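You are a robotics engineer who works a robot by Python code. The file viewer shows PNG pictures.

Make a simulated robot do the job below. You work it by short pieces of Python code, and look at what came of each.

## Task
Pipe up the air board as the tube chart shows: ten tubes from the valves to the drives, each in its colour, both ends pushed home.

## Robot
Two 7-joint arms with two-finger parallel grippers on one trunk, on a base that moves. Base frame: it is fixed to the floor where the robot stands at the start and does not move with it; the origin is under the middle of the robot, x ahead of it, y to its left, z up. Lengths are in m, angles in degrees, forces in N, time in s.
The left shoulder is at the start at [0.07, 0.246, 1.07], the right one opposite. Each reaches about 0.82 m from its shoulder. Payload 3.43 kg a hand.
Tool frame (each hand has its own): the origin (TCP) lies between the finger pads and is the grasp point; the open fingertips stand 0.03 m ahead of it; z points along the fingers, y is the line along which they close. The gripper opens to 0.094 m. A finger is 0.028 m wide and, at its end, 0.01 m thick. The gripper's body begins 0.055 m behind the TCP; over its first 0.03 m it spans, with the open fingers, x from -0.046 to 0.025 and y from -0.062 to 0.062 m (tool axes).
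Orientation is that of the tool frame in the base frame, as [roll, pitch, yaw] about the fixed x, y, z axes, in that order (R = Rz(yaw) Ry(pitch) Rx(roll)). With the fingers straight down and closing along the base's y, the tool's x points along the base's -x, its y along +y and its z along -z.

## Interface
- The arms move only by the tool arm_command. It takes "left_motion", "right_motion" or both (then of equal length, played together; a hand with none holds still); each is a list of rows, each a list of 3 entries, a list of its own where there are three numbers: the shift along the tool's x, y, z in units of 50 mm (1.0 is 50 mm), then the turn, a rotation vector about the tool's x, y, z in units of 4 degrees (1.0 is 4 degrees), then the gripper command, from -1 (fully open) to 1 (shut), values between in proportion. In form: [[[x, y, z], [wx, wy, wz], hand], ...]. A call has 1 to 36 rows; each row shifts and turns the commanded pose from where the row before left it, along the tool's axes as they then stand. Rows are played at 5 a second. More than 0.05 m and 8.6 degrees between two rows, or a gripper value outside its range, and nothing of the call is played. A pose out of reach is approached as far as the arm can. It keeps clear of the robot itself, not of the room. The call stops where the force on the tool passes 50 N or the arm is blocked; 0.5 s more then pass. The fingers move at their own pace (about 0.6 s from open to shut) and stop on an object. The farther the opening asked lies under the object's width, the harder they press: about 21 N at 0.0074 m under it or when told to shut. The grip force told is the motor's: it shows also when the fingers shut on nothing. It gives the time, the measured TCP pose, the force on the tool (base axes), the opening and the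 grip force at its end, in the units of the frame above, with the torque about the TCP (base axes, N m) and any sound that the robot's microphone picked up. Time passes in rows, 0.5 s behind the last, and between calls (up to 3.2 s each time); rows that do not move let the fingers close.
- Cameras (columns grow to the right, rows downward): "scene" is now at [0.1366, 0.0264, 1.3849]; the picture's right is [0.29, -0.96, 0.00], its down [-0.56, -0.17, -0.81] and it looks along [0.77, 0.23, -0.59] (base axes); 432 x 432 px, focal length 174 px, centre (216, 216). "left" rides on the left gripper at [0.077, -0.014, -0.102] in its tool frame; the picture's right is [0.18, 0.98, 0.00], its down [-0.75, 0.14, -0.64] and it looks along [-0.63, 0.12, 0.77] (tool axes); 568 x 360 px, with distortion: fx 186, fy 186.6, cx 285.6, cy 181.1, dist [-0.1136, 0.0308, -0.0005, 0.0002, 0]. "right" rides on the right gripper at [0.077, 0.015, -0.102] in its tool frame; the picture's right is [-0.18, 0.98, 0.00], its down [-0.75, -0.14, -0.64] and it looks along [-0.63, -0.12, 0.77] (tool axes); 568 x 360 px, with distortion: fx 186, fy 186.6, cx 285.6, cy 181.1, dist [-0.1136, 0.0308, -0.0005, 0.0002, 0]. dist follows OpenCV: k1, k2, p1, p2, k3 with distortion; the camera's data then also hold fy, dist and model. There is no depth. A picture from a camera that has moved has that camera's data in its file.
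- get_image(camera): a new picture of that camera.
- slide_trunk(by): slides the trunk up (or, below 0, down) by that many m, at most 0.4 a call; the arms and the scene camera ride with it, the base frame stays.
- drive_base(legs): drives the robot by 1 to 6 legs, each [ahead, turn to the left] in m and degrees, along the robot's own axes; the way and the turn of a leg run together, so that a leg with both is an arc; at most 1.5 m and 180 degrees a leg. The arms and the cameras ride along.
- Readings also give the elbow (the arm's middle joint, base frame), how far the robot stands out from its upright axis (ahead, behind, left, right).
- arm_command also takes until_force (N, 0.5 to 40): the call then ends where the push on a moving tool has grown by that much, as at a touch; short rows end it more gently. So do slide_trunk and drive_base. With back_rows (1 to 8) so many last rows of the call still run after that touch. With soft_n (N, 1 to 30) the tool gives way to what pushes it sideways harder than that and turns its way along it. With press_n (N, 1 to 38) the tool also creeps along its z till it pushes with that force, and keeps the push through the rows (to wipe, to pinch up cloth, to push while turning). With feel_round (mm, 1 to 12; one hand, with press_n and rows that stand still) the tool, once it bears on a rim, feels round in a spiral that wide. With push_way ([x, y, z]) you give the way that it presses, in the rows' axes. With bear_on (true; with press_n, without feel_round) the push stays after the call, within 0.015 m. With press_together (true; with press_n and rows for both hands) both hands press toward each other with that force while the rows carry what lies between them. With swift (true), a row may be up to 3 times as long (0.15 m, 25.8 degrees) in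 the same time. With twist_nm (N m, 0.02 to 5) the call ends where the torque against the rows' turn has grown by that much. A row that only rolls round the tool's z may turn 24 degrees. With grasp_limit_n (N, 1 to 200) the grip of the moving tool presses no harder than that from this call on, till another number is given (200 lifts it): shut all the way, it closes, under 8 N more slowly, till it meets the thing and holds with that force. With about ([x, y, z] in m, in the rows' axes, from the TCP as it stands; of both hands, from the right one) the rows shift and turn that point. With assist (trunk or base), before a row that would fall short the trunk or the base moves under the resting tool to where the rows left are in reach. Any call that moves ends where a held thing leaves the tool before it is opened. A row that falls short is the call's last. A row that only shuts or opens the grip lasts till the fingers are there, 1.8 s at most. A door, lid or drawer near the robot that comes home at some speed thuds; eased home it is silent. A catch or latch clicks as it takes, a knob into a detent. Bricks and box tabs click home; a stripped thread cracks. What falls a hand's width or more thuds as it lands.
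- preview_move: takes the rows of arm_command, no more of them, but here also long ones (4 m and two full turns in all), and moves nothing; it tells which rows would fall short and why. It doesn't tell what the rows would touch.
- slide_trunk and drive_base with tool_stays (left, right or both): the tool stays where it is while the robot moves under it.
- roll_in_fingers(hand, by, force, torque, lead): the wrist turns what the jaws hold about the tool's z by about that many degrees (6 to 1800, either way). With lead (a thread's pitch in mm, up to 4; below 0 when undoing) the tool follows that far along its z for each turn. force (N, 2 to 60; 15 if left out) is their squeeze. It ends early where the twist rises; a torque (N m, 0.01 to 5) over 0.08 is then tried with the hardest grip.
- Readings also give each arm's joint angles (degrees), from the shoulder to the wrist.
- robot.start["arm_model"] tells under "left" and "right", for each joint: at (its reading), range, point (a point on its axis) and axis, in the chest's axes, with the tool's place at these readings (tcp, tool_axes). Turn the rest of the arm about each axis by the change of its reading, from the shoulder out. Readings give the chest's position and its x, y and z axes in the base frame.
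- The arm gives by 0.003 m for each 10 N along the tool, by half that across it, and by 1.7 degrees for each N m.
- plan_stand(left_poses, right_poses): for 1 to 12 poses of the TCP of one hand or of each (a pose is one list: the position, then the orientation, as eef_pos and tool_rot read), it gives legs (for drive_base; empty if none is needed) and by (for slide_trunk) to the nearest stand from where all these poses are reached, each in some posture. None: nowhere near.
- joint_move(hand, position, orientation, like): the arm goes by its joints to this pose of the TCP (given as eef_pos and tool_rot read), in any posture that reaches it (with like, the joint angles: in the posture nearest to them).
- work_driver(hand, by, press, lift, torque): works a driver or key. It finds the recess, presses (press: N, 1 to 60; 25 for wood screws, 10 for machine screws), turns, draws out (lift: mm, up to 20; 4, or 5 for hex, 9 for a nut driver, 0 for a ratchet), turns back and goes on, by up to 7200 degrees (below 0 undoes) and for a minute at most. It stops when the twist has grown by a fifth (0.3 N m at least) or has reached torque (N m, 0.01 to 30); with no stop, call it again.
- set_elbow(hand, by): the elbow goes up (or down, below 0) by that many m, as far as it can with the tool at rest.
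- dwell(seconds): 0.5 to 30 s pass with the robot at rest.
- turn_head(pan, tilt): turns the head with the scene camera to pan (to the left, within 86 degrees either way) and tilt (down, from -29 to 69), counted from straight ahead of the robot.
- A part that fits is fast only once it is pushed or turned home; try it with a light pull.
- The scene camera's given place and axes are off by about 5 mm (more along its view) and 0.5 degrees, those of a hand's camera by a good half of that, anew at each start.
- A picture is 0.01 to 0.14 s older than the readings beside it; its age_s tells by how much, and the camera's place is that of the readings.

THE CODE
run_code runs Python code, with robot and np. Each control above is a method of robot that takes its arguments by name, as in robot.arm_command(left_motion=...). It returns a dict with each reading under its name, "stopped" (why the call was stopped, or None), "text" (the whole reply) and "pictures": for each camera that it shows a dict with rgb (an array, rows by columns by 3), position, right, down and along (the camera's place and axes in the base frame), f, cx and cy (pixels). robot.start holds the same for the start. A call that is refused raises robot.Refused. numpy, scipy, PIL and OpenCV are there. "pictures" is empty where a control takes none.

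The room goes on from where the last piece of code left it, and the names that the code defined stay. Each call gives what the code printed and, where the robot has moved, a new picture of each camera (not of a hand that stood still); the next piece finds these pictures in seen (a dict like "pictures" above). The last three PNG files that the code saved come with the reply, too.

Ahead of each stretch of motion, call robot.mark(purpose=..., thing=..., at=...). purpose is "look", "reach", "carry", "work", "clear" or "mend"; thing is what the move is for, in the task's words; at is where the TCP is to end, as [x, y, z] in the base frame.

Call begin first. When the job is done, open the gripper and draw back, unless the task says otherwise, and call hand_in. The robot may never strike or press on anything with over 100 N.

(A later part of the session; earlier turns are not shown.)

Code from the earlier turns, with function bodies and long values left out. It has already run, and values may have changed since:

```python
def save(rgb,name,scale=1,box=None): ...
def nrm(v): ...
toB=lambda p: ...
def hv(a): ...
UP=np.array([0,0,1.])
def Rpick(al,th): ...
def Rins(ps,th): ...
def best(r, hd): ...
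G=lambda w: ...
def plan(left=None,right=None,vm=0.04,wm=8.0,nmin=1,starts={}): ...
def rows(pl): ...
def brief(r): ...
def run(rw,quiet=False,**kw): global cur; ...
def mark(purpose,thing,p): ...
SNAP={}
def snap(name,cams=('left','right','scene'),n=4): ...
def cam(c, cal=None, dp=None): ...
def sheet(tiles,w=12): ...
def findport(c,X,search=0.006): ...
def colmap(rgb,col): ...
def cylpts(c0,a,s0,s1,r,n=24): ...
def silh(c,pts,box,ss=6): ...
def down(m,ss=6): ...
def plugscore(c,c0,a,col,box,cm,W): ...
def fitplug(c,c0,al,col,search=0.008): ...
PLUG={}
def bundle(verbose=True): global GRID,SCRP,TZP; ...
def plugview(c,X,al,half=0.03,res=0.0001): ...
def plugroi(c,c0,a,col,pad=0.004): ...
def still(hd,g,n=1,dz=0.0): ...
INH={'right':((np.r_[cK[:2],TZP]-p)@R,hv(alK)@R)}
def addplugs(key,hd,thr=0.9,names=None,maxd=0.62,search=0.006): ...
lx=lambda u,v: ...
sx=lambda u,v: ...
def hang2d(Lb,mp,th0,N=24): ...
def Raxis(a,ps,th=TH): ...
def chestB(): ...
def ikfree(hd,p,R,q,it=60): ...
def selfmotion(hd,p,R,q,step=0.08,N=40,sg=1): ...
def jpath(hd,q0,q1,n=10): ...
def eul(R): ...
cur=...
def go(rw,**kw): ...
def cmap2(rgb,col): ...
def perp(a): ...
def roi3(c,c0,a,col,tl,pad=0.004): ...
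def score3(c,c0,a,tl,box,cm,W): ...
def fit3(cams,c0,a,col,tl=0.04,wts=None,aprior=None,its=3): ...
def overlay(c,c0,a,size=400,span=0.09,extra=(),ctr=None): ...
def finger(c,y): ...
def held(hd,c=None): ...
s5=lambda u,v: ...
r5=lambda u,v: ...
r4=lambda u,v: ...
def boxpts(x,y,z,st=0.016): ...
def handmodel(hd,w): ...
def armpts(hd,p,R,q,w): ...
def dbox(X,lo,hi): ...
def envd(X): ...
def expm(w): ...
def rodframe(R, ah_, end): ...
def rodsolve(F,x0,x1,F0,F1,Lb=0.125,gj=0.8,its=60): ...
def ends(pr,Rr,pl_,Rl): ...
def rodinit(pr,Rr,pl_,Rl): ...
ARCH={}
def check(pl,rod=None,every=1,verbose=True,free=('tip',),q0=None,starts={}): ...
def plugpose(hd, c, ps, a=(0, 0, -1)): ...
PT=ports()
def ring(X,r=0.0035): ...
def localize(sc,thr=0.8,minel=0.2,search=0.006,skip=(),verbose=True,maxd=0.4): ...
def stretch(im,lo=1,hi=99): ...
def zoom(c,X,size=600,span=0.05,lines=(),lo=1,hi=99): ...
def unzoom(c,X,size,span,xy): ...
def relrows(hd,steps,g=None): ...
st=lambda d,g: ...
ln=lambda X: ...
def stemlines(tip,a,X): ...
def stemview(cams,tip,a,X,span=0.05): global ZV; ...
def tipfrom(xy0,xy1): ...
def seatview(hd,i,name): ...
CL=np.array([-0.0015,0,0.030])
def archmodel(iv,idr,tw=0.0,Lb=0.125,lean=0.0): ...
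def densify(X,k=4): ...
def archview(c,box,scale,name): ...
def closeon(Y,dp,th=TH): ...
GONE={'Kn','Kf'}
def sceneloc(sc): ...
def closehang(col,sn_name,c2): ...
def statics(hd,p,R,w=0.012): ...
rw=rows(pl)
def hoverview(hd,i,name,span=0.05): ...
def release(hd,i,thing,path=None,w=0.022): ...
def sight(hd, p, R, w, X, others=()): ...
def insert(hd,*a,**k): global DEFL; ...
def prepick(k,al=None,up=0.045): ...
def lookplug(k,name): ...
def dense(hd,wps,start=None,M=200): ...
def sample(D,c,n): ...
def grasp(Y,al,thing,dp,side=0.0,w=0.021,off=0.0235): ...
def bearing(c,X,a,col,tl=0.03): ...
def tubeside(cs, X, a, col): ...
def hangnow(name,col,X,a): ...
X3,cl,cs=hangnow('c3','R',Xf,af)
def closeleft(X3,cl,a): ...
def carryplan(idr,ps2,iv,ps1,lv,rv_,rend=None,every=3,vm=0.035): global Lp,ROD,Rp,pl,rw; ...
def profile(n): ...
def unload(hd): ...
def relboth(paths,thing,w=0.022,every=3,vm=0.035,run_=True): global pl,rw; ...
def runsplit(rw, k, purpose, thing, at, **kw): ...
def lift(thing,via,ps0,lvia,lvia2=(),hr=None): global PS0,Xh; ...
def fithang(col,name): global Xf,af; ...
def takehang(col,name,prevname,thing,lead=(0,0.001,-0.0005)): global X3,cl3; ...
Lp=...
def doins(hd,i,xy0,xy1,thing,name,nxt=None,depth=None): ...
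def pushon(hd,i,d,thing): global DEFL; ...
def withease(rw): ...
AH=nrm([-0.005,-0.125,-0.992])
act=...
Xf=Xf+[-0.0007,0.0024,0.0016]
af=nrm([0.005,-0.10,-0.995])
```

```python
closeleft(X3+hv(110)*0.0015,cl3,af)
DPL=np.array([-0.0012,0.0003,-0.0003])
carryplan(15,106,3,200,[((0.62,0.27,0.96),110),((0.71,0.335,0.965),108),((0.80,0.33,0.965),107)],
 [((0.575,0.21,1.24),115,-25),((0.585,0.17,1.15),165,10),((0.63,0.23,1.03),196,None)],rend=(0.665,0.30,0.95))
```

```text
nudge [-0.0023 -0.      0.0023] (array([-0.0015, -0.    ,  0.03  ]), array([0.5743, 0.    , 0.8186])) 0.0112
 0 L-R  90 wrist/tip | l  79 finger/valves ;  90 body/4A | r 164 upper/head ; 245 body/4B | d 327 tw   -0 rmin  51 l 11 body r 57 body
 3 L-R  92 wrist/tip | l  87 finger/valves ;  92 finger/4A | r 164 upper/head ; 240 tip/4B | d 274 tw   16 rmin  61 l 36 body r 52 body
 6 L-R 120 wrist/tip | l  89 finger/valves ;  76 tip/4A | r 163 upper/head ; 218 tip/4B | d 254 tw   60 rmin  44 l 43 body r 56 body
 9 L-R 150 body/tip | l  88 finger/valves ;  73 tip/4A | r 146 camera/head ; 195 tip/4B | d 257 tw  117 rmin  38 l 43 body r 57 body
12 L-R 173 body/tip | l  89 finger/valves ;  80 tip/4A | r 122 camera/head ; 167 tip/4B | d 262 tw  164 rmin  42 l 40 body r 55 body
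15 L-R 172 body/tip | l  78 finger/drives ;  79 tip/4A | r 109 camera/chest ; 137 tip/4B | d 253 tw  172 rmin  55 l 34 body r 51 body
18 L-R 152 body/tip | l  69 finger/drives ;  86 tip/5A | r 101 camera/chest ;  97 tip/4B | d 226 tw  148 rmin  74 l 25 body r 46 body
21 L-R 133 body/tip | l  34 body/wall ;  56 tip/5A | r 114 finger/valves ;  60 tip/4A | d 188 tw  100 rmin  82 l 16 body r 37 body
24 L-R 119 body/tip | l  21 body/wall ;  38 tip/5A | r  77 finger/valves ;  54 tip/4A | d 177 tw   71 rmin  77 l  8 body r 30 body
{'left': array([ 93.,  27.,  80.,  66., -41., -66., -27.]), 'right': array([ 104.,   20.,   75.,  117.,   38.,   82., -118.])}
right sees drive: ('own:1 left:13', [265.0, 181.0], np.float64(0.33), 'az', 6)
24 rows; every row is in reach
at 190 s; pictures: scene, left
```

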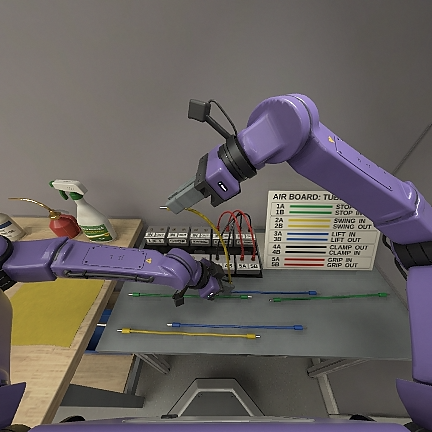

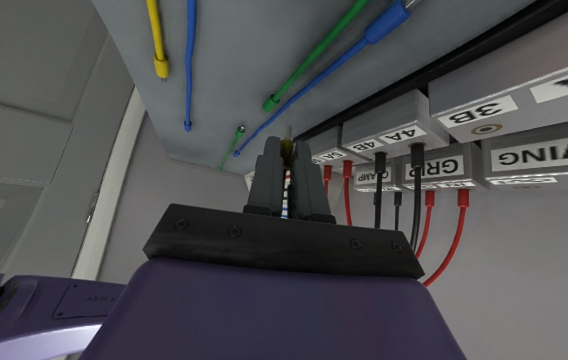

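```python
INH['left']=(INH['left'][0]+[0.0004,0,-0.0003],INH['left'][1])
carryplan(15,104,3,208,[((0.62,0.27,0.96),110),((0.71,0.335,0.965),108),((0.80,0.33,0.965),105)],
 [((0.575,0.21,1.24),115,-25),((0.585,0.18,1.15),165,10),((0.635,0.28,1.02),200,None),((0.695,0.375,0.95),208,None)])
```

```text
0 L-R  90 wrist/tip | l  79 finger/valves ;  90 body/4A | r 164 upper/head ; 245 body/4B | d 327 tw   -0 rmin  51 l 10 body r 57 body
 3 L-R  93 wrist/tip | l  87 finger/valves ;  93 finger/4A | r 164 upper/head ; 240 tip/4B | d 276 tw   15 rmin  60 l 36 body r 52 body
 6 L-R 114 wrist/tip | l  90 finger/valves ;  77 tip/4A | r 163 upper/head ; 218 tip/4B | d 252 tw   57 rmin  45 l 42 body r 56 body
 9 L-R 139 body/tip | l  87 finger/valves ;  71 tip/4A | r 145 camera/head ; 194 tip/4B | d 248 tw  110 rmin  41 l 43 body r 56 body
12 L-R 156 body/tip | l  89 finger/valves ;  79 tip/4A | r 122 camera/head ; 166 tip/4B | d 247 tw  160 rmin  47 l 40 body r 53 body
15 L-R 152 body/tip | l  87 finger/drives ;  77 tip/4A | r 109 camera/chest ; 135 tip/4B | d 234 tw  173 rmin  65 l 34 body r 47 body
18 L-R 114 body/tip | l  70 finger/drives ;  86 tip/4A | r 104 camera/chest ;  98 tip/4B | d 190 tw  137 rmin  74 l 24 body r 40 body
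21 L-R  98 body/tip | l  53 body/wall ;  75 tip/5A | r 119 finger/valves ;  84 tip/4A | d 157 tw   75 rmin  66 l 16 body r 29 body
24 L-R  60 body/body | l  25 body/wall ;  45 tip/5A | r  63 finger/valves ;  79 body/4A | d 157 tw    6 rmin  67 l -3 body r 20 body
26 L-R  51 body/body | l  20 body/wall ;  38 tip/5A | r  48 finger/valves ;  77 body/4A | d 162 tw   -5 rmin  69 l -2 body r 19 body
{'left': array([ 93.,  26.,  80.,  64., -40., -68., -30.]), 'right': array([  97.,    5.,   76.,   93.,   43.,   72., -128.])}
right sees drive: ('own:13 left:12', [188.0, 191.0], np.float64(0.27), 'az', -8)
26 rows; every row is in reach
at 190 s; pictures: scene
```

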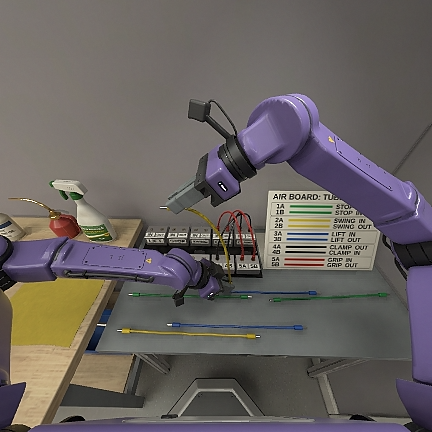

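```python
mark("carry","yellow tube to SWING OUT and 2B",Lp[0])
r=run(rw)
sn=hoverview('left',15,'e4');archview(cam(sn['scene']),(100,150,330,300),4,'s.png')
```

```text
stopped: None | t 195.8
  left [0.84   0.3143 0.968 ] z [ 0.13 -0.56 -0.82] F [ 0.   0.  -0.5] w 0.0112 21.5 q [ 93  25  80  62 -39 -69 -30] elb [0.53 0.59 1.16]
  right [0.692  0.382  0.9459] z [ 0.5   0.26 -0.82] F [-0.3  0.5  0. ] w 0.0114 20.7 q [  98    5   75   93   43   72 -128] elb [0.55 0.01 1.19]
  >> left joints allow a turn about the tool's z of: [150.0, -240.0]
  >> right joints allow a turn about the tool's z of: [310.0, -60.0]
  >> stops so far: 1, the hardest at 82 N
left dp [-1.  -1.2 -0.6] [-0.   -0.04 -0.01] [('3B', 0.97, 0.0), ('SWING IN', 0.96, 0.0), ('SWING OUT', 0.85, 0.0)]
right dp [-1.1 -0.8 -0.2] [ 0.01 -0.08 -0.02] [('1A', 0.97, 0.1), ('1B', 0.97, 0.1), ('2A', 0.97, 0.0), ('2B', 0.92, 0.1), ('3A', 0.96, 0.1), ('3B', 0.96, 0.1), ('SWING IN', 0.9, 0.1)]
model tip [ 0.0018 -0.0023  0.0074]
at 196 s; pictures: scene, right, left, p.png, s.png
```

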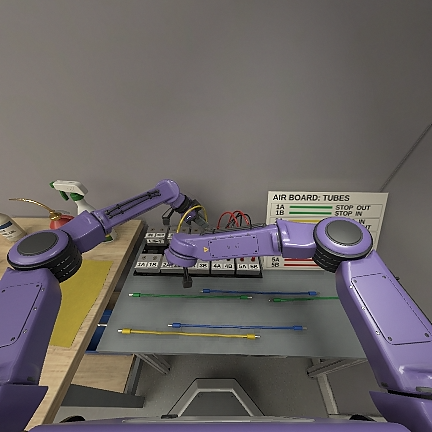

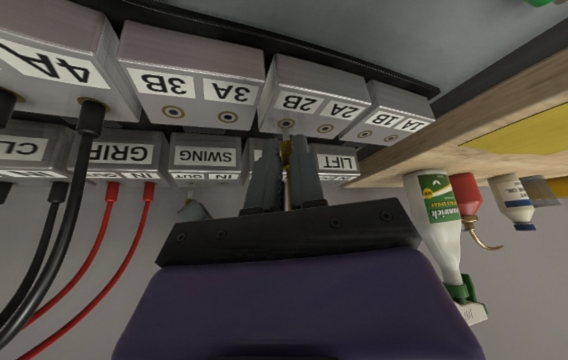

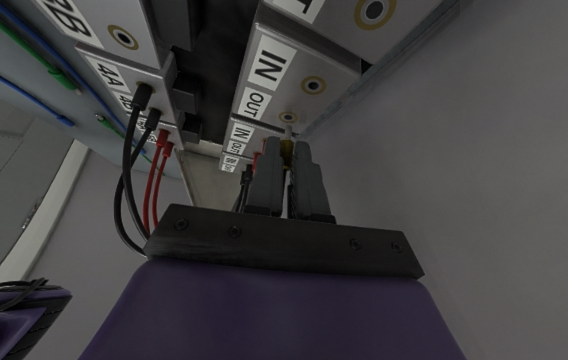

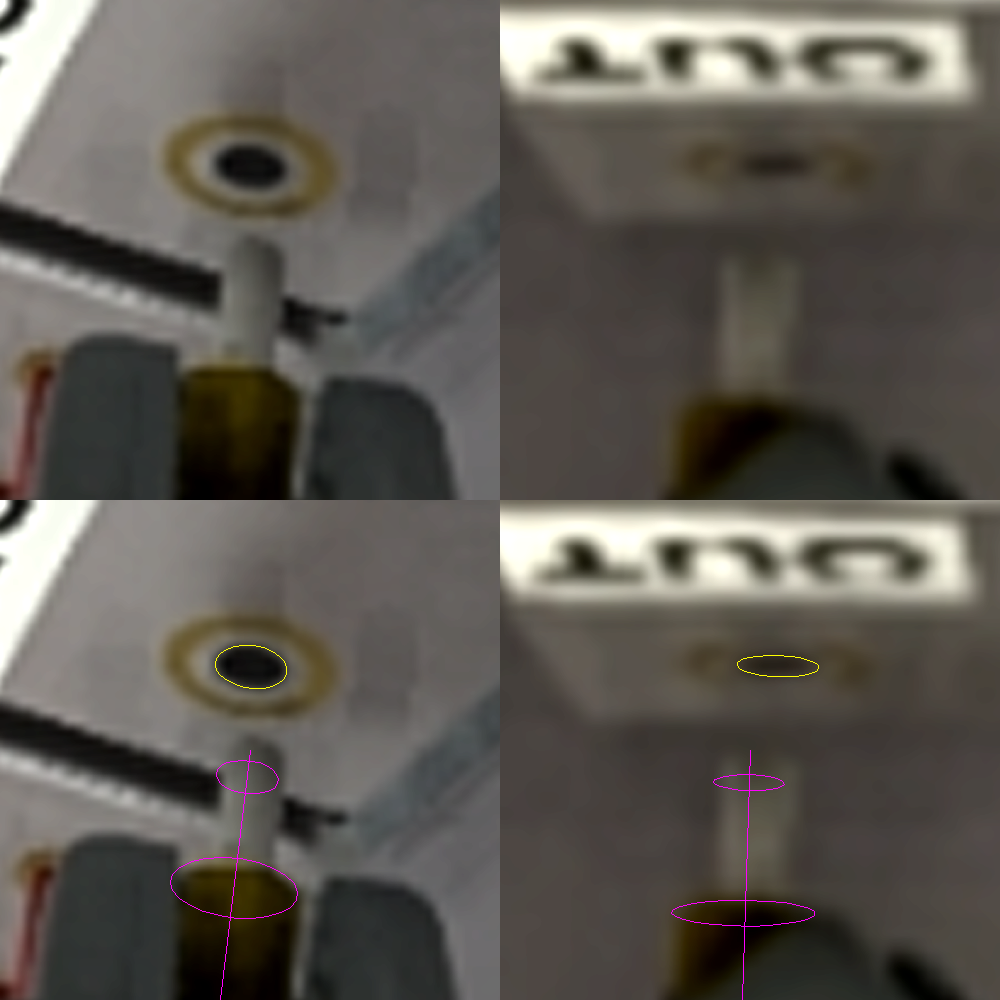

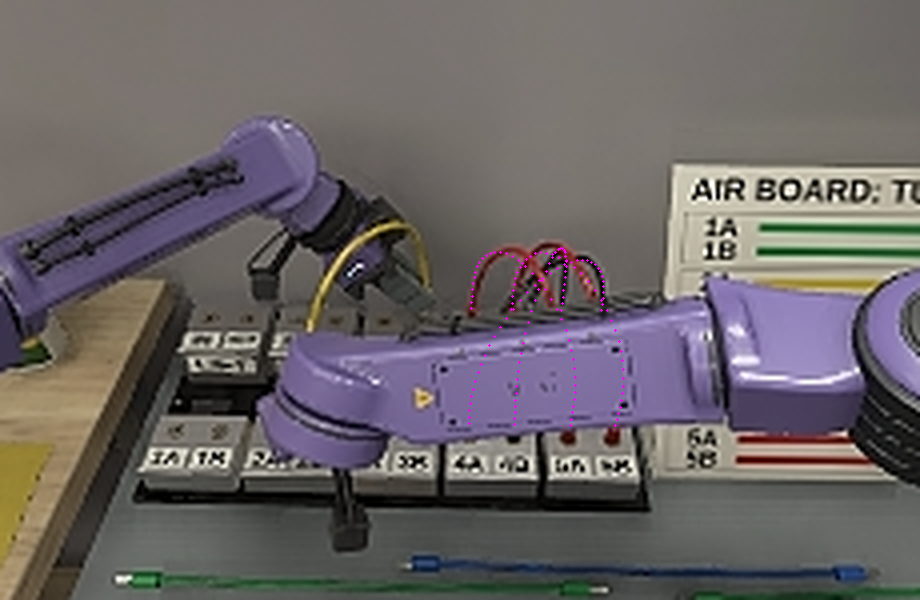

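```python
ok=doins('left',15,(255,250),(760,252),"yellow tube into SWING OUT",'e5')
ARCH['2B']=densify(archmodel(3,15,0))
for pos,ps,w in (((0.72,0.54,0.985),118,0.045),((0.74,0.53,0.985),115,0.045),((0.70,0.54,0.985),112,0.045),((0.70,0.54,0.98),110,0.05),((0.76,0.52,0.985),120,0.04)):
    A_=dict(ARCH);ARCH.pop('2B');s_=sight('left',np.array(pos),Rins(ps,35),w,PT[3]+UP*0.012,[('right',*best(cur,'right'))]);ARCH.update(A_)
    print(pos,ps,s_,statics('left',np.array(pos),Rins(ps,35),w)[0])
```

```text
tip [ 0.002  -0.0015  0.0077] [array([ 0. , -0.1]), array([-0. ,  0.1])]
tip in tool [0.0144 0.0004 0.0506] model [ 0.014  -0.      0.0512]
moved [-0.003   0.0035 -0.0237] depth 0.016 defl 0.008 F [ 5.8  0.6 17. ] ['heard: snap'] None z 0.034282115326176865
unloaded to 2.5 None [ 0.0002 -0.0009 -0.    ]
(0.72, 0.54, 0.985) 118 ('own:6', [226.0, 137.0], np.float64(0.28), 'az', -76) []
(0.74, 0.53, 0.985) 115 ('own:10', [219.0, 132.0], np.float64(0.27), 'az', -82) ['wrist/bottle 36']
(0.7, 0.54, 0.985) 112 ('own:-2', [249.0, 145.0], np.float64(0.29), 'az', -75) []
(0.7, 0.54, 0.98) 110 ('own:-3', [251.0, 149.0], np.float64(0.29), 'az', -75) []
(0.76, 0.52, 0.985) 120 ('', [198.0, 118.0], np.float64(0.26), 'az', -84) ['wrist/bottle 36']
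at 199 s; pictures: scene, left, s.png
```

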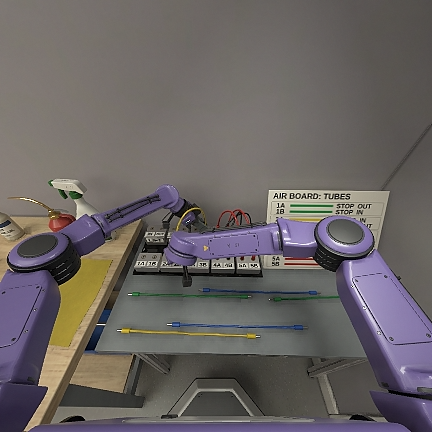

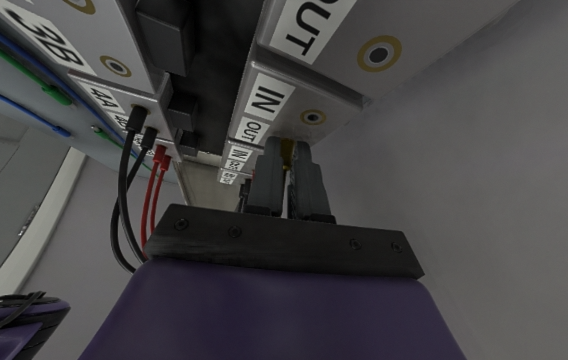

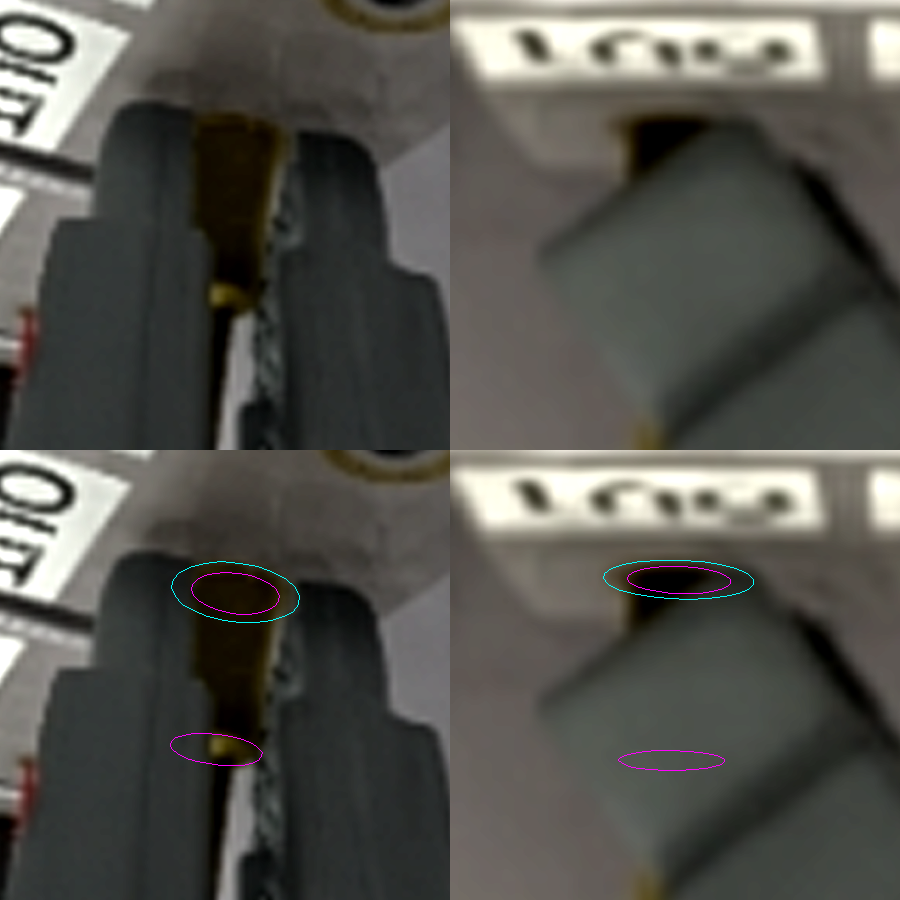

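```python
LO=(np.array([0.745,0.505,0.985]),Rins(120,35))
relboth({'left':[(np.array([0.815,0.42,0.985]),Rins(108,35),G(0.04)),(*LO,G(0.04))]},"yellow tube",every=2)
A_=dict(ARCH);ARCH.pop('2B');print(sight('left',*LO,0.04,PT[3]+UP*0.012,[('right',*best(cur,'right'))]));ARCH.update(A_)
```

```text
0 L-R  54 body/body | l  22 body/wall ;  -6 body/2B
 2 L-R  57 body/body | l  31 body/wall ;   3 body/2B
 4 L-R  75 tip/tip | l  45 body/wall ;  40 body/2B
 6 L-R  69 body/body | l  54 wrist/bottle ;  65 finger/2B
 8 L-R  66 body/body | l  55 wrist/bottle ;  74 tip/2B
 9 L-R  66 body/body | l  57 wrist/bottle ;  75 tip/2B
11 rows; every row is in reach
('', [213.0, 118.0], np.float64(0.25), 'az', -79)
at 199 s; pictures: scene
```

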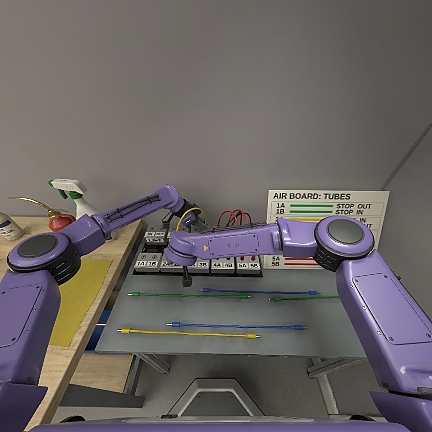

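```python
mark("clear","yellow tube's plug at SWING OUT",LO[0])
r=run(withease(rw))
sn=hoverview('right',3,'e6')
```

```text
stopped: None | t 202.5
  left [0.7439 0.505  0.9862] z [ 0.28 -0.5  -0.82] F [-0.4 -0.2  0.3] w 0.0401 0.1 q [105  66  72 100 -47 -65 -18] elb [0.39 0.75 1.17]
  right [0.6916 0.3818 0.945 ] z [ 0.5   0.26 -0.82] F [-0.1  0.7 -0.6] w 0.0114 21.2 q [  99    5   76   93   44   72 -128] elb [0.55 0.01 1.18]
  >> left joints allow a turn about the tool's z of: [160.0, -260.0]
  >> stops so far: 1, the hardest at 82 N
right dp [-0.7 -0.5  0.5] [-0.05 -0.11 -0.  ] [('1A', 0.97, 0.0), ('1B', 0.96, 0.1), ('2A', 0.96, 0.1), ('2B', 0.91, 0.1), ('3A', 0.96, 0.0), ('3B', 0.96, 0.0), ('LIFT IN', 0.96, 0.1), ('SWING IN', 0.93, 0.1)]
left dp [-0.3 -1.1  0.2] [-0.07 -0.08  0.08] [('1A', 0.84, 0.3), ('1B', 0.96, 0.1), ('2A', 0.96, 0.2), ('2B', 0.94, 0.1), ('LIFT IN', 0.96, 0.2), ('LIFT OUT', 0.96, 0.0), ('STOP OUT', 0.94, 0.1), ('SWING IN', 0.89, 0.1)]
model tip [-0.0017 -0.0018  0.0056]
at 203 s; pictures: scene, left, p.png
```

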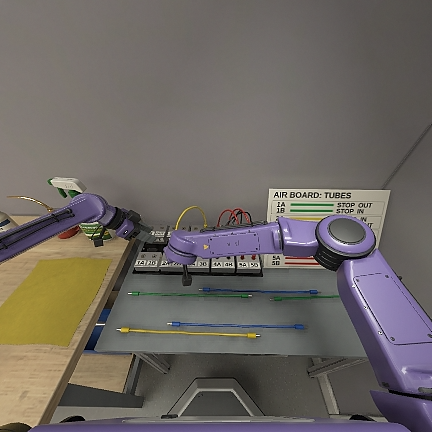

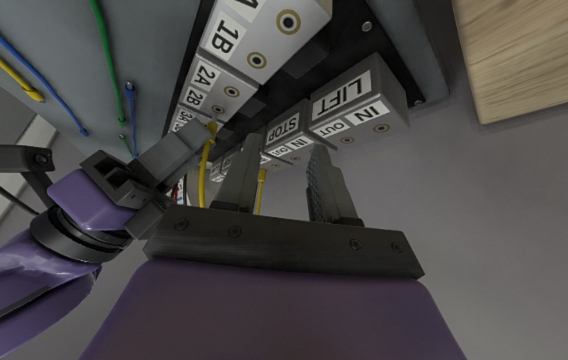

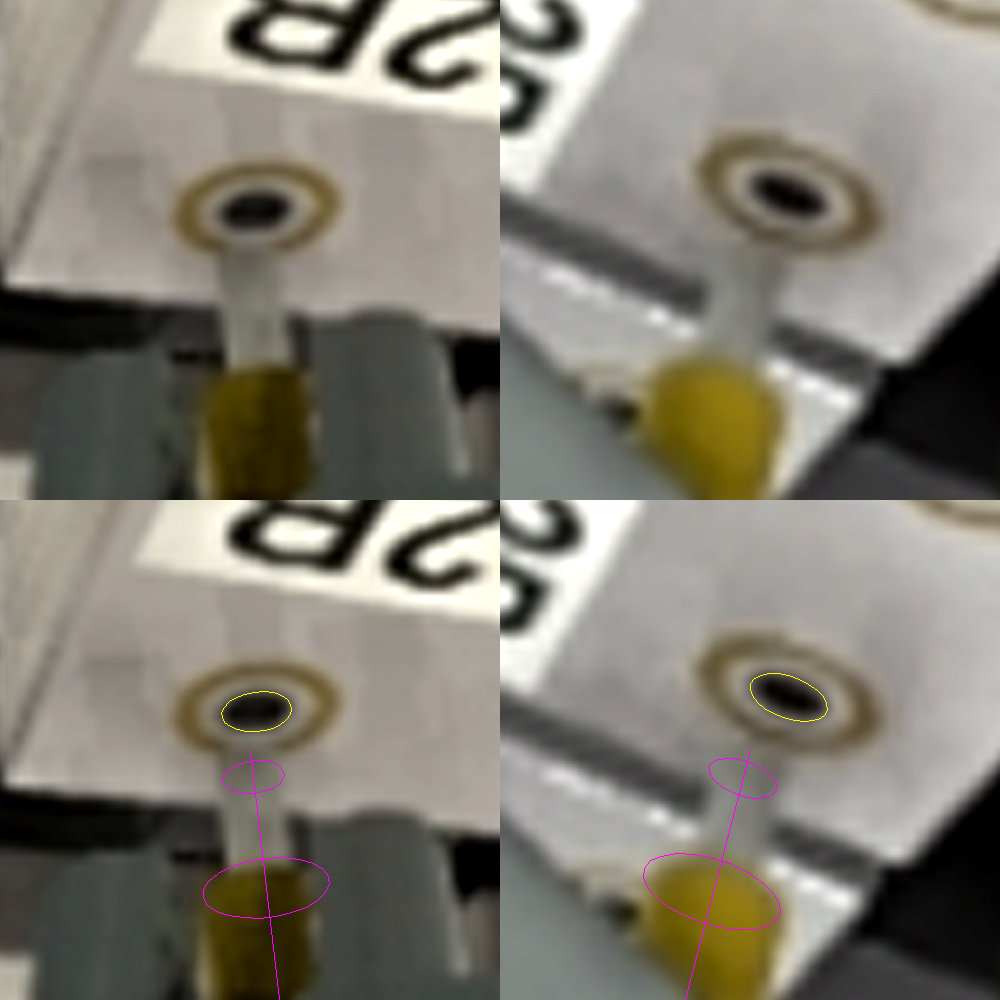

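```python
ok=doins('right',3,(246,253),(752,251),"yellow tube into 2B",'e7',depth=0.0235)
if ok:
    print(PLUG['YnL']);pp,Rg=prepick('YnL',89)
    print(statics('right',pp-UP*0.045,Rg,0.024))
    relboth({'right':[(np.array([0.62,0.37,0.96]),Rins(196,26),G(0.032)),(np.array([0.53,0.42,0.955]),Rins(138,-17),None),(pp,Rg,G(0.032))]},"")
```

```text
tip [-0.0013 -0.002   0.0056] [array([ 0.1, -0.2]), array([0. , 0.1])]
tip in tool [ 0.0103 -0.0004  0.0533] model [0.0104 0.     0.0532]
moved [ 0.0019  0.0019 -0.0201] depth 0.0145 defl 0.009 F [-1.1 -2.4 11.9] ['heard: snap'] None z 0.03473570807573911
unloaded to 1.0 None [0.0001 0.0005 0.0005]
[array([0.4783, 0.5136, 0.8585]), np.float64(87.52750419239017)]
(['body/table 23'], np.float64(0.0), [53.0, 7.0, 91.0, 105.0, 30.0, 48.0, -0.0])
 0 L-R  65 finger/body | r  29 finger/valves ;   7 tip/2B
 3 L-R  95 body/body | r  74 finger/valves ;  66 tip/2B
 6 L-R  99 body/body | r  96 finger/valves ; 105 body/2B
 9 L-R  96 body/body | r 100 finger/table ; 106 body/2B
12 L-R  97 body/body | r  97 finger/table ; 105 body/2B
15 L-R 125 forearm/camera | r  87 finger/table ; 117 wrist/2B
18 L-R 138 wrist/camera | r  72 finger/table ; 132 forearm/4B
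21 L-R 154 forearm/camera | r  34 elbow/table ; 160 forearm/4B
22 L-R 155 forearm/camera | r  30 elbow/table ; 162 forearm/4B
24 rows; every row is in reach
at 206 s; pictures: scene, right, s.png
```

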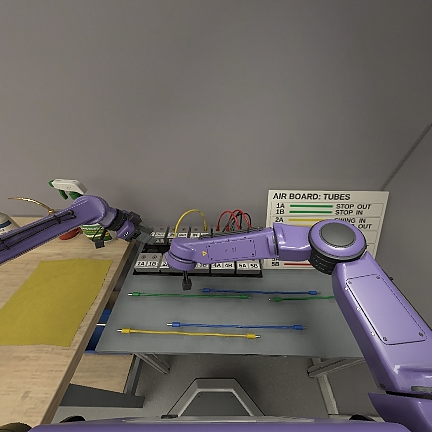

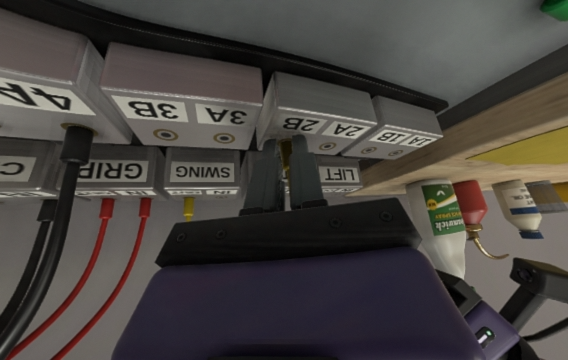

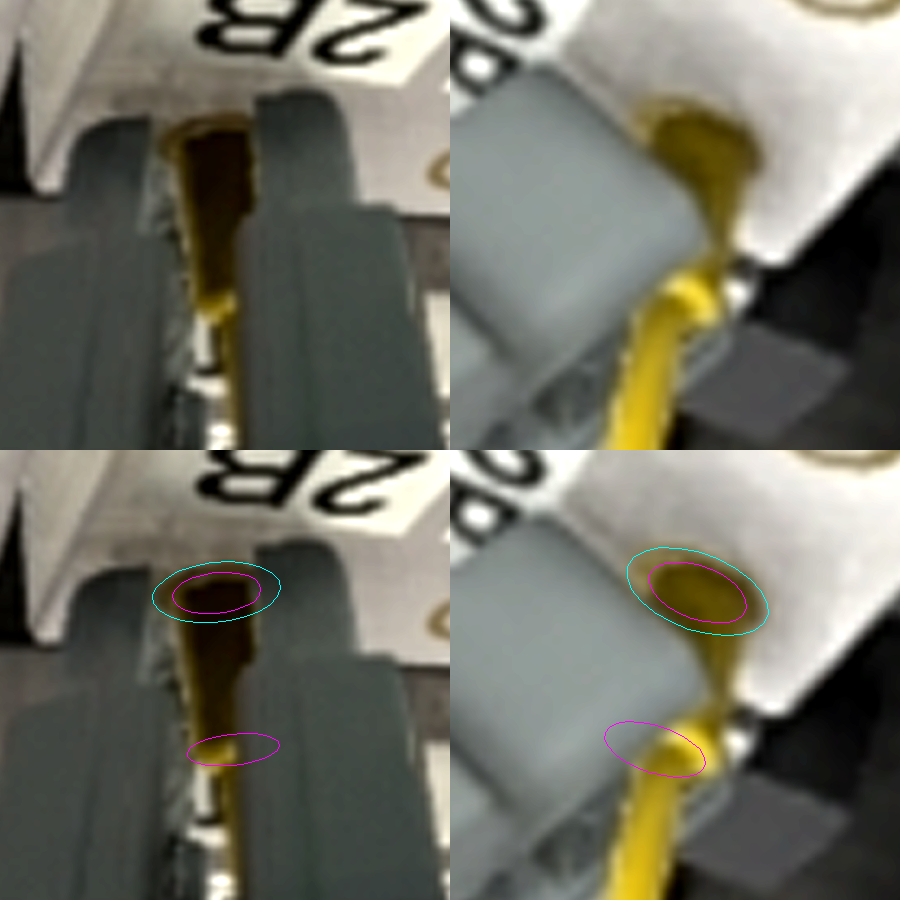

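```python
import inspect
mark("clear","yellow tube 2B, then on to the second yellow tube",pp)
r=run(withease(rw))
Y,al,dp=lookplug('YnL','f1')
```

```text
stopped: None | t 211.0
  left [0.7434 0.5035 0.9878] z [ 0.28 -0.5  -0.82] F [-0.1  0.1 -0.7] w 0.0401 0.0 q [105  66  71 100 -47 -64 -19] elb [0.39 0.75 1.18]
  right [0.4784 0.4905 0.9243] z [ 0.01  0.82 -0.57] F [ 0.8 -0.3  0.2] w 0.0322 0.0 q [ 47   5 101 109  28  61 -10] elb [0.48 0.01 0.95]
  >> right joints allow a turn about the tool's z of: [90.0, -310.0]
  >> stops so far: 1, the hardest at 82 N
no ports
YnL [0.4783 0.515  0.8585] 89.1 0.98 was [0.4783 0.5136 0.8585]
at 211 s; pictures: scene, right, p.png, s.png
```

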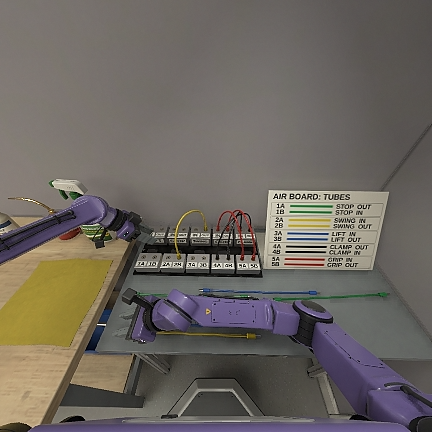

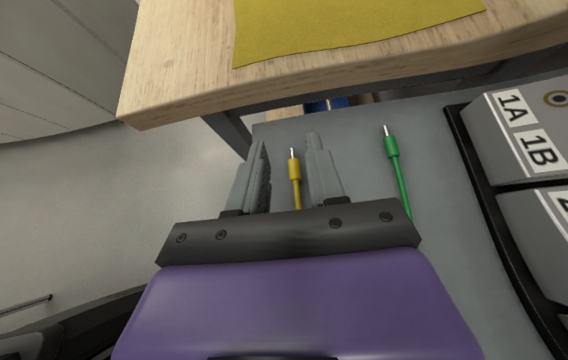

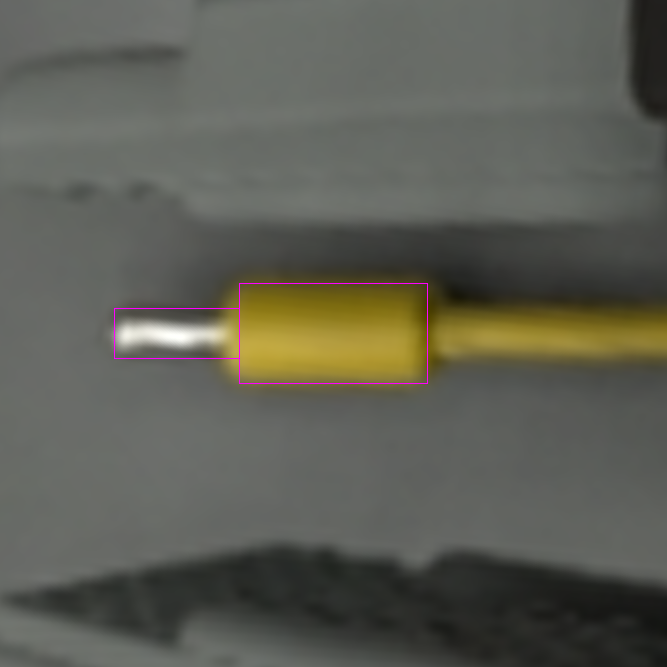

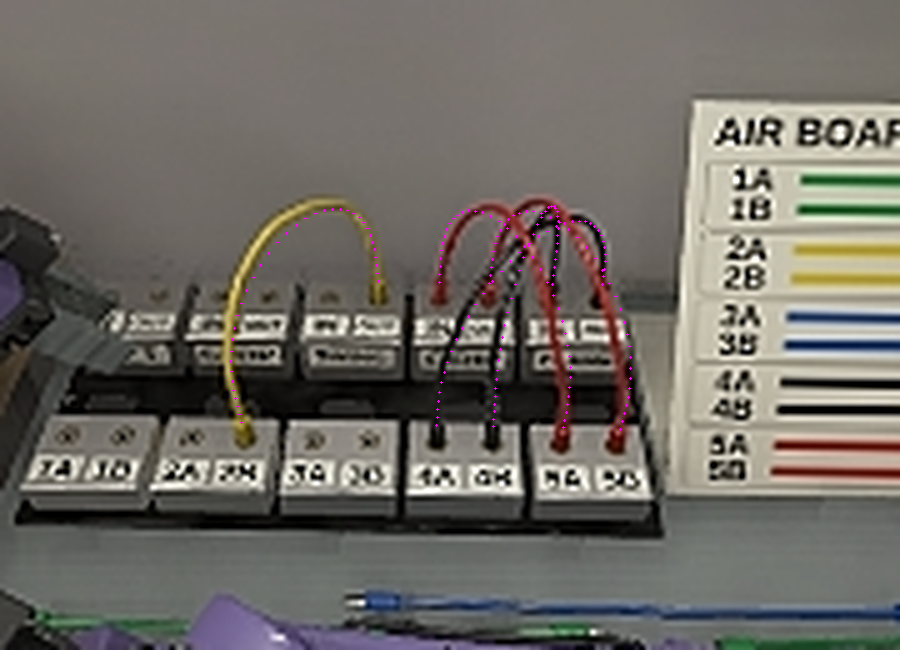

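```python
mark("reach","second yellow tube's plug (elbow clear of the table)",pp)
cur=robot.set_elbow(hand='right',by=0.06);brief(cur)
Y,al,dp=lookplug('YnL','f1')
```

```text
stopped: None | t 212.1
  left [0.7431 0.5037 0.9875] z [ 0.28 -0.5  -0.82] F [-0.4  0.5  0.8] w 0.0401 0.2 q [105  66  71 100 -48 -64 -19] elb [0.39 0.75 1.18]
  right [0.4772 0.491  0.9232] z [ 0.01  0.82 -0.57] F [ 0.7 -0.  -0.4] w 0.0322 0.0 q [ 62   6  90 108  34  49   6] elb [0.52 0.   1.01]
  >> stops so far: 1, the hardest at 82 N
no ports
YnL [0.4775 0.515  0.8585] 89.1 0.97 was [0.4783 0.5136 0.8585]
at 212 s; pictures: scene, p.png, s.png
```

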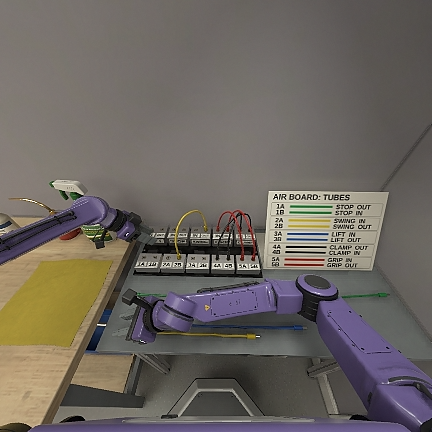

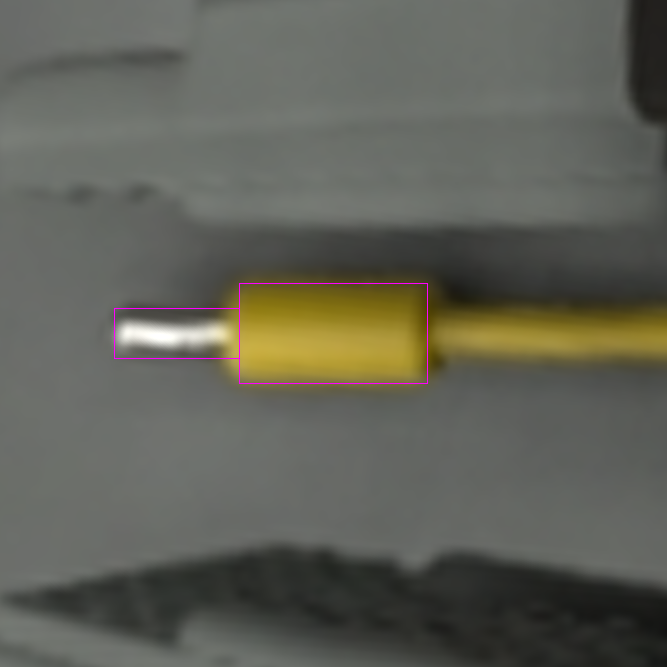

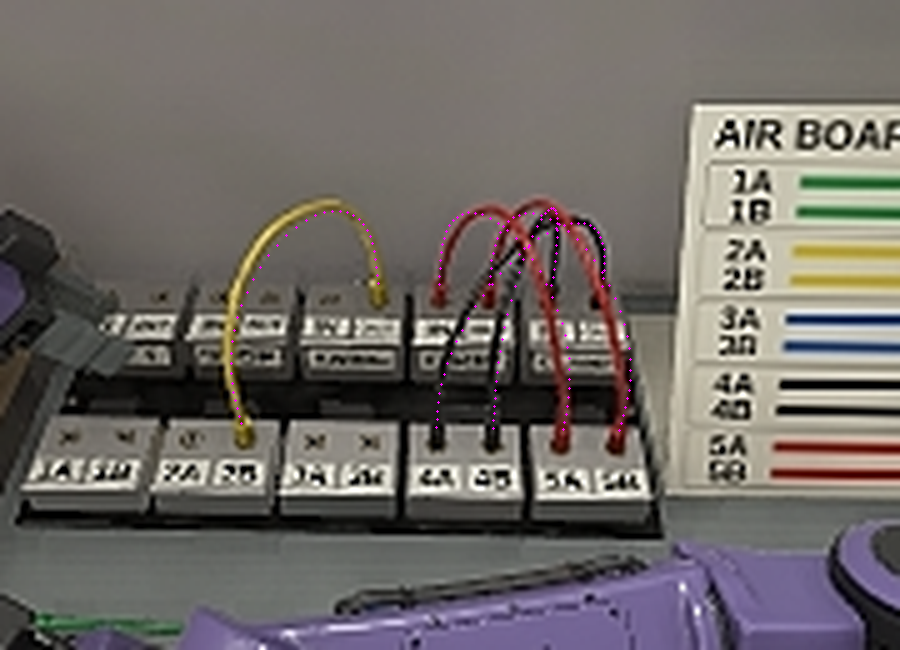

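```python
grasp(Y,al,"second yellow tube's plug",dp,side=0,w=0.022,off=0.0228)
GONE.add('Yn');INH['right']=(INH['right'][0]+[-0.001,0,0.0014],INH['right'][1])
print(toB(cur['right_elbow']))
act=lift("second yellow tube",[((0.478,0.42,1.03),Rpick(90,38),None),((0.485,0.33,1.19),Rpick(90,38),None),((0.51,0.30,1.27),Rpick(90,38),None)],110,None,[((0.67,0.45,1.0),Rins(115,40),None),((0.59,0.33,0.995),Rins(110,50),None)])
```

```text
at [-0.0004 -0.0008 -0.0001] None [-0.3811  0.1574 -0.4   ]
stopped: None | t 215.2
  left [0.7432 0.5035 0.9876] z [ 0.28 -0.5  -0.82] F [-0.1  0.1 -0.1] w 0.0401 0.1 q [105  66  71 100 -48 -64 -19] elb [0.39 0.75 1.18]
  right [0.4767 0.4914 0.8788] z [ 0.01  0.82 -0.57] F [ 0.6 -0.5  0.3] w 0.0111 21.0 q [ 58   6  87 105  31  44   6] elb [0.51 0.   0.99]
  >> right joints allow a turn about the tool's z of: [150.0, -230.0]
  >> stops so far: 1, the hardest at 82 N
(array([-0.0031,  0.    ,  0.0309]), array([0.5736, 0.    , 0.8192]))
[0.5086 0.0019 0.9916]
 0 L-R 163 body/camera | r  15 finger/table ; 151 forearm/4B
 3 L-R 150 wrist/camera | r  76 wrist/chest ; 151 forearm/5B
 6 L-R 155 upper/body | r  78 wrist/chest ; 175 forearm/5B
 9 L-R 180 upper/finger | r  81 wrist/chest ; 220 forearm/5B
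12 L-R 211 upper/tip | r  68 wrist/head ; 260 body/4B
15 L-R 232 wrist/tip | r 120 wrist/head ; 268 body/4B
18 L-R 211 wrist/tip | r 163 upper/head ; 247 body/4B
 0 L-R 211 wrist/tip | l  58 wrist/bottle ;  73 tip/2B
 3 L-R 178 wrist/tip | l 100 finger/valves ;  48 tip/2B
 6 L-R 148 wrist/tip | l  98 finger/valves ;  60 finger/2B
 9 L-R  97 wrist/tip | l  97 wrist/chest ; 104 tip/4A
12 L-R  66 wrist/tip | l  95 wrist/chest ; 106 tip/4B
at 215 s; pictures: scene, right, p.png
```

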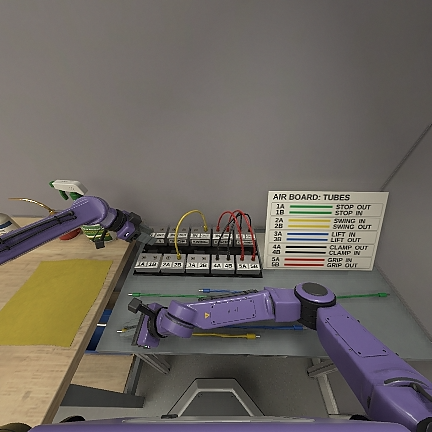

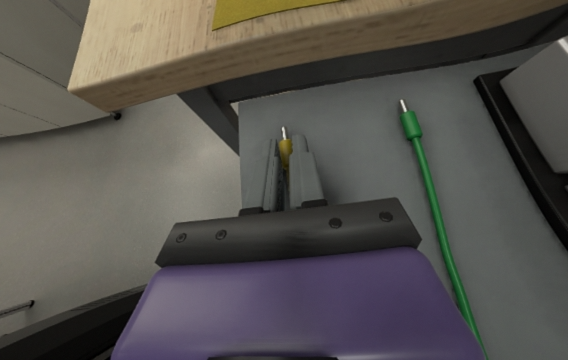

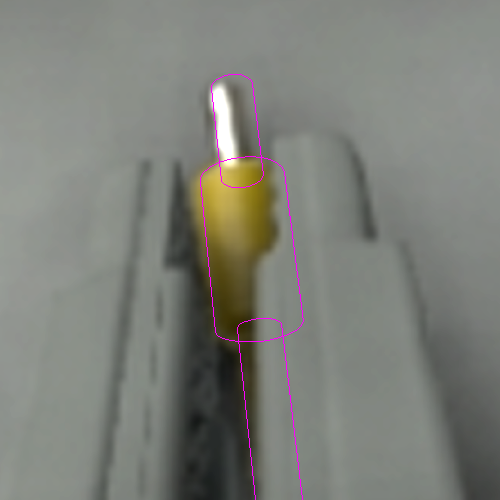

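```python
act()
```

```text
stopped: None | t 222.4
  left [0.5666 0.2465 0.9898] z [ 0.2  -0.63 -0.75] F [-0.2 -0.3  0.2] w 0.0401 0.0 q [106  47  71 134 -88 -43  33] elb [0.46 0.69 1.2 ]
  right [0.5851 0.311  1.2703] z [ 0.    0.79 -0.62] F [ 0.1 -0.  -0.1] w 0.0111 21.3 q [ 94  27 126 104  84  87 -30] elb [ 0.53 -0.11  1.19]
  >> left joints allow a turn about the tool's z of: [200.0, -140.0]
  >> stops so far: 1, the hardest at 82 N
at 222 s; pictures: scene, right, left
```

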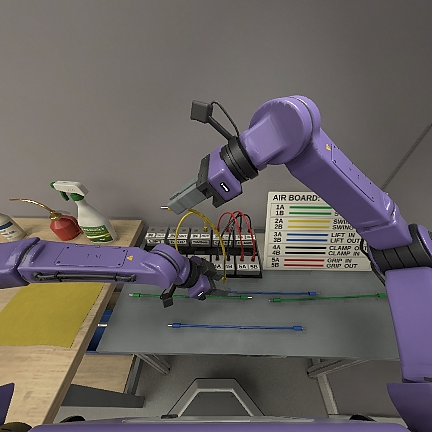

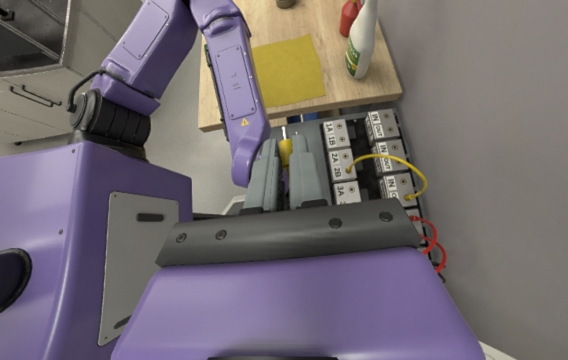

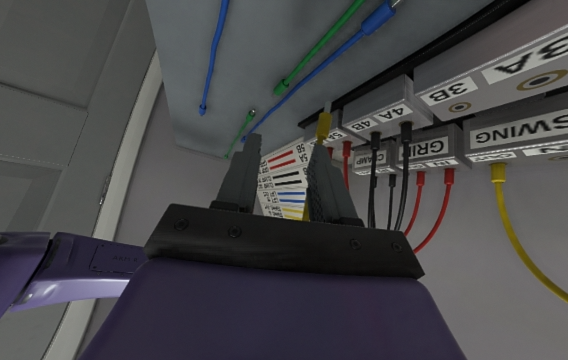

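```python
fithang('Y','f2')
```

```text
left dp [-0.6 -0.8 -0.7] [-0.03  0.04 -0.02] [('3B', 0.95, 0.0)]
scene corr [ 0.01 -0.    0.  ] 6
plug [0.5968 0.2035 0.9262] score 0.83 side sd 0.0002 in tool [0.0036 0.0172 0.0799]
full fit [-0.0005  0.0024  0.0006] [ 0.0393 -0.0804 -0.996 ] [0.91, 0.92] vs expected [ 0.0138  0.0076 -0.0057]
at 225 s; pictures: p.png
```

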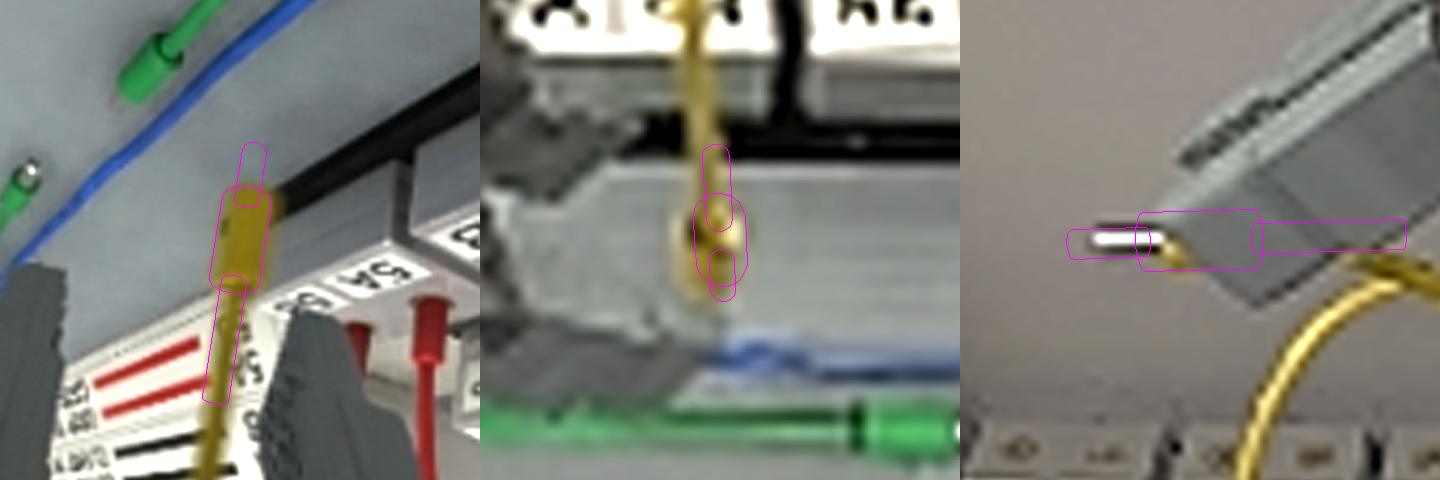

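```python
def takehang(col,name,prevname,thing,lead=(0,0.001,-0.0005)):
    global X3,cl3
    dp=SNAP[prevname]['left']['dp'];Rh=Raxis(af,PS0);ph=Xf+np.array(lead)-Rh@CL-dp[:3]
    mark("reach","free end of the "+thing,ph)
    p,R=best(cur,'left');wl=[(ph,Rh,G(0.028))]
    if abs((ph-p)@Rh[:,1])>0.008: wl=[(ph-0.025*Rh[:,2]-0.2*((ph-p)@Rh[:,1])*Rh[:,1],Rh,G(0.036))]+wl
    r=go(rows(plan(left=wl,vm=0.02)),quiet=True)
    sn=snap(name,('left','scene'));c2=localize(sn['left'],minel=0.12,maxd=0.45)
    if not np.any(sn['left']['dp']): sn['left']['dp']=dp
    X3,cl3,cs=hangnow(name,col,Xf,af);w=cur['left_gripper_width']/2
    save(sheet([overlay(c,X3,af,500,0.10,[finger(cl3,w),finger(cl3,-w)]) for c in (cl3,cs)],2),'p.png')
Xf=Xf+np.array([-0.0003,0.0015,0.0004])
takehang('Y','f3','f2',"second yellow tube",lead=(0,0,0))
print(CL)
```

```text
left dp [-0.4 -0.5 -0.7] [-0.02  0.03 -0.01] [('3B', 0.94, 0.0)]
scene corr [ 0.01 -0.01 -0.02] 6
plug [0.5907 0.2048 0.9307] score 0.76 side sd 0.0003 in tool [-0.0032 -0.0065  0.0269]
[-0.0015  0.      0.03  ]
at 227 s; pictures: scene, left, p.png
```

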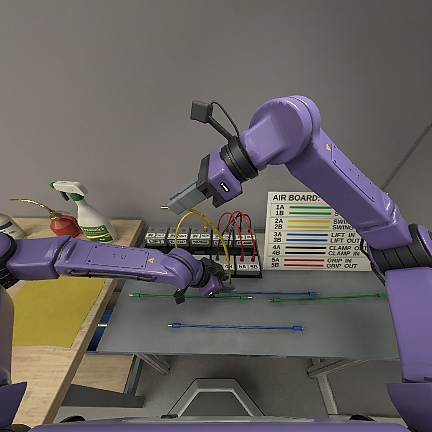

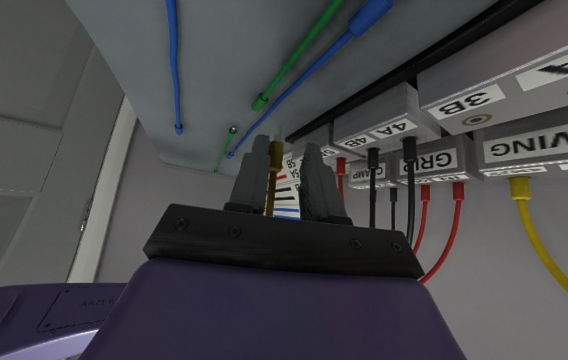

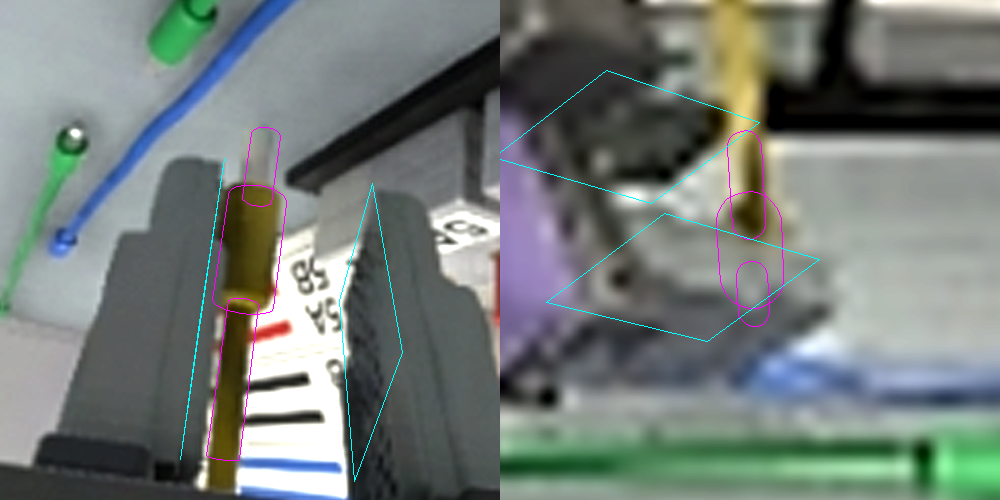

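```python
sn=snap('f4',('left','scene'));c2=localize(sn['left'],minel=0.12,maxd=0.45)
X3,cl3,cs=hangnow('f4','Y',X3,af)
X_,a_,sc=fit3([cl3,cs],X3,af,'Y',tl=0.03,wts=[3,1],aprior=(AH,2),its=1);print(X_-X3,a_,sc,(X_-cl3['tcp'])@cl3['Rt'])
w=cur['left_gripper_width']/2
save(sheet([overlay(c,X_,a_,500,0.10,[finger(cl3,w),finger(cl3,-w)]) for c in (cl3,cs)],2),'p.png')
```

```text
left dp [-0.4 -0.5 -0.7] [-0.02  0.03 -0.01] [('3B', 0.94, 0.0)]
scene corr [ 0.01 -0.   -0.01] 6
plug [0.5907 0.2047 0.9305] score 0.76 side sd 0.0003 in tool [-0.0031 -0.0065  0.027 ]
[ 0.0012 -0.0018 -0.0002] [ 0.0608 -0.1124 -0.9918] [0.77, 0.6] [-0.0046 -0.0061  0.0285]
at 227 s; pictures: p.png
```

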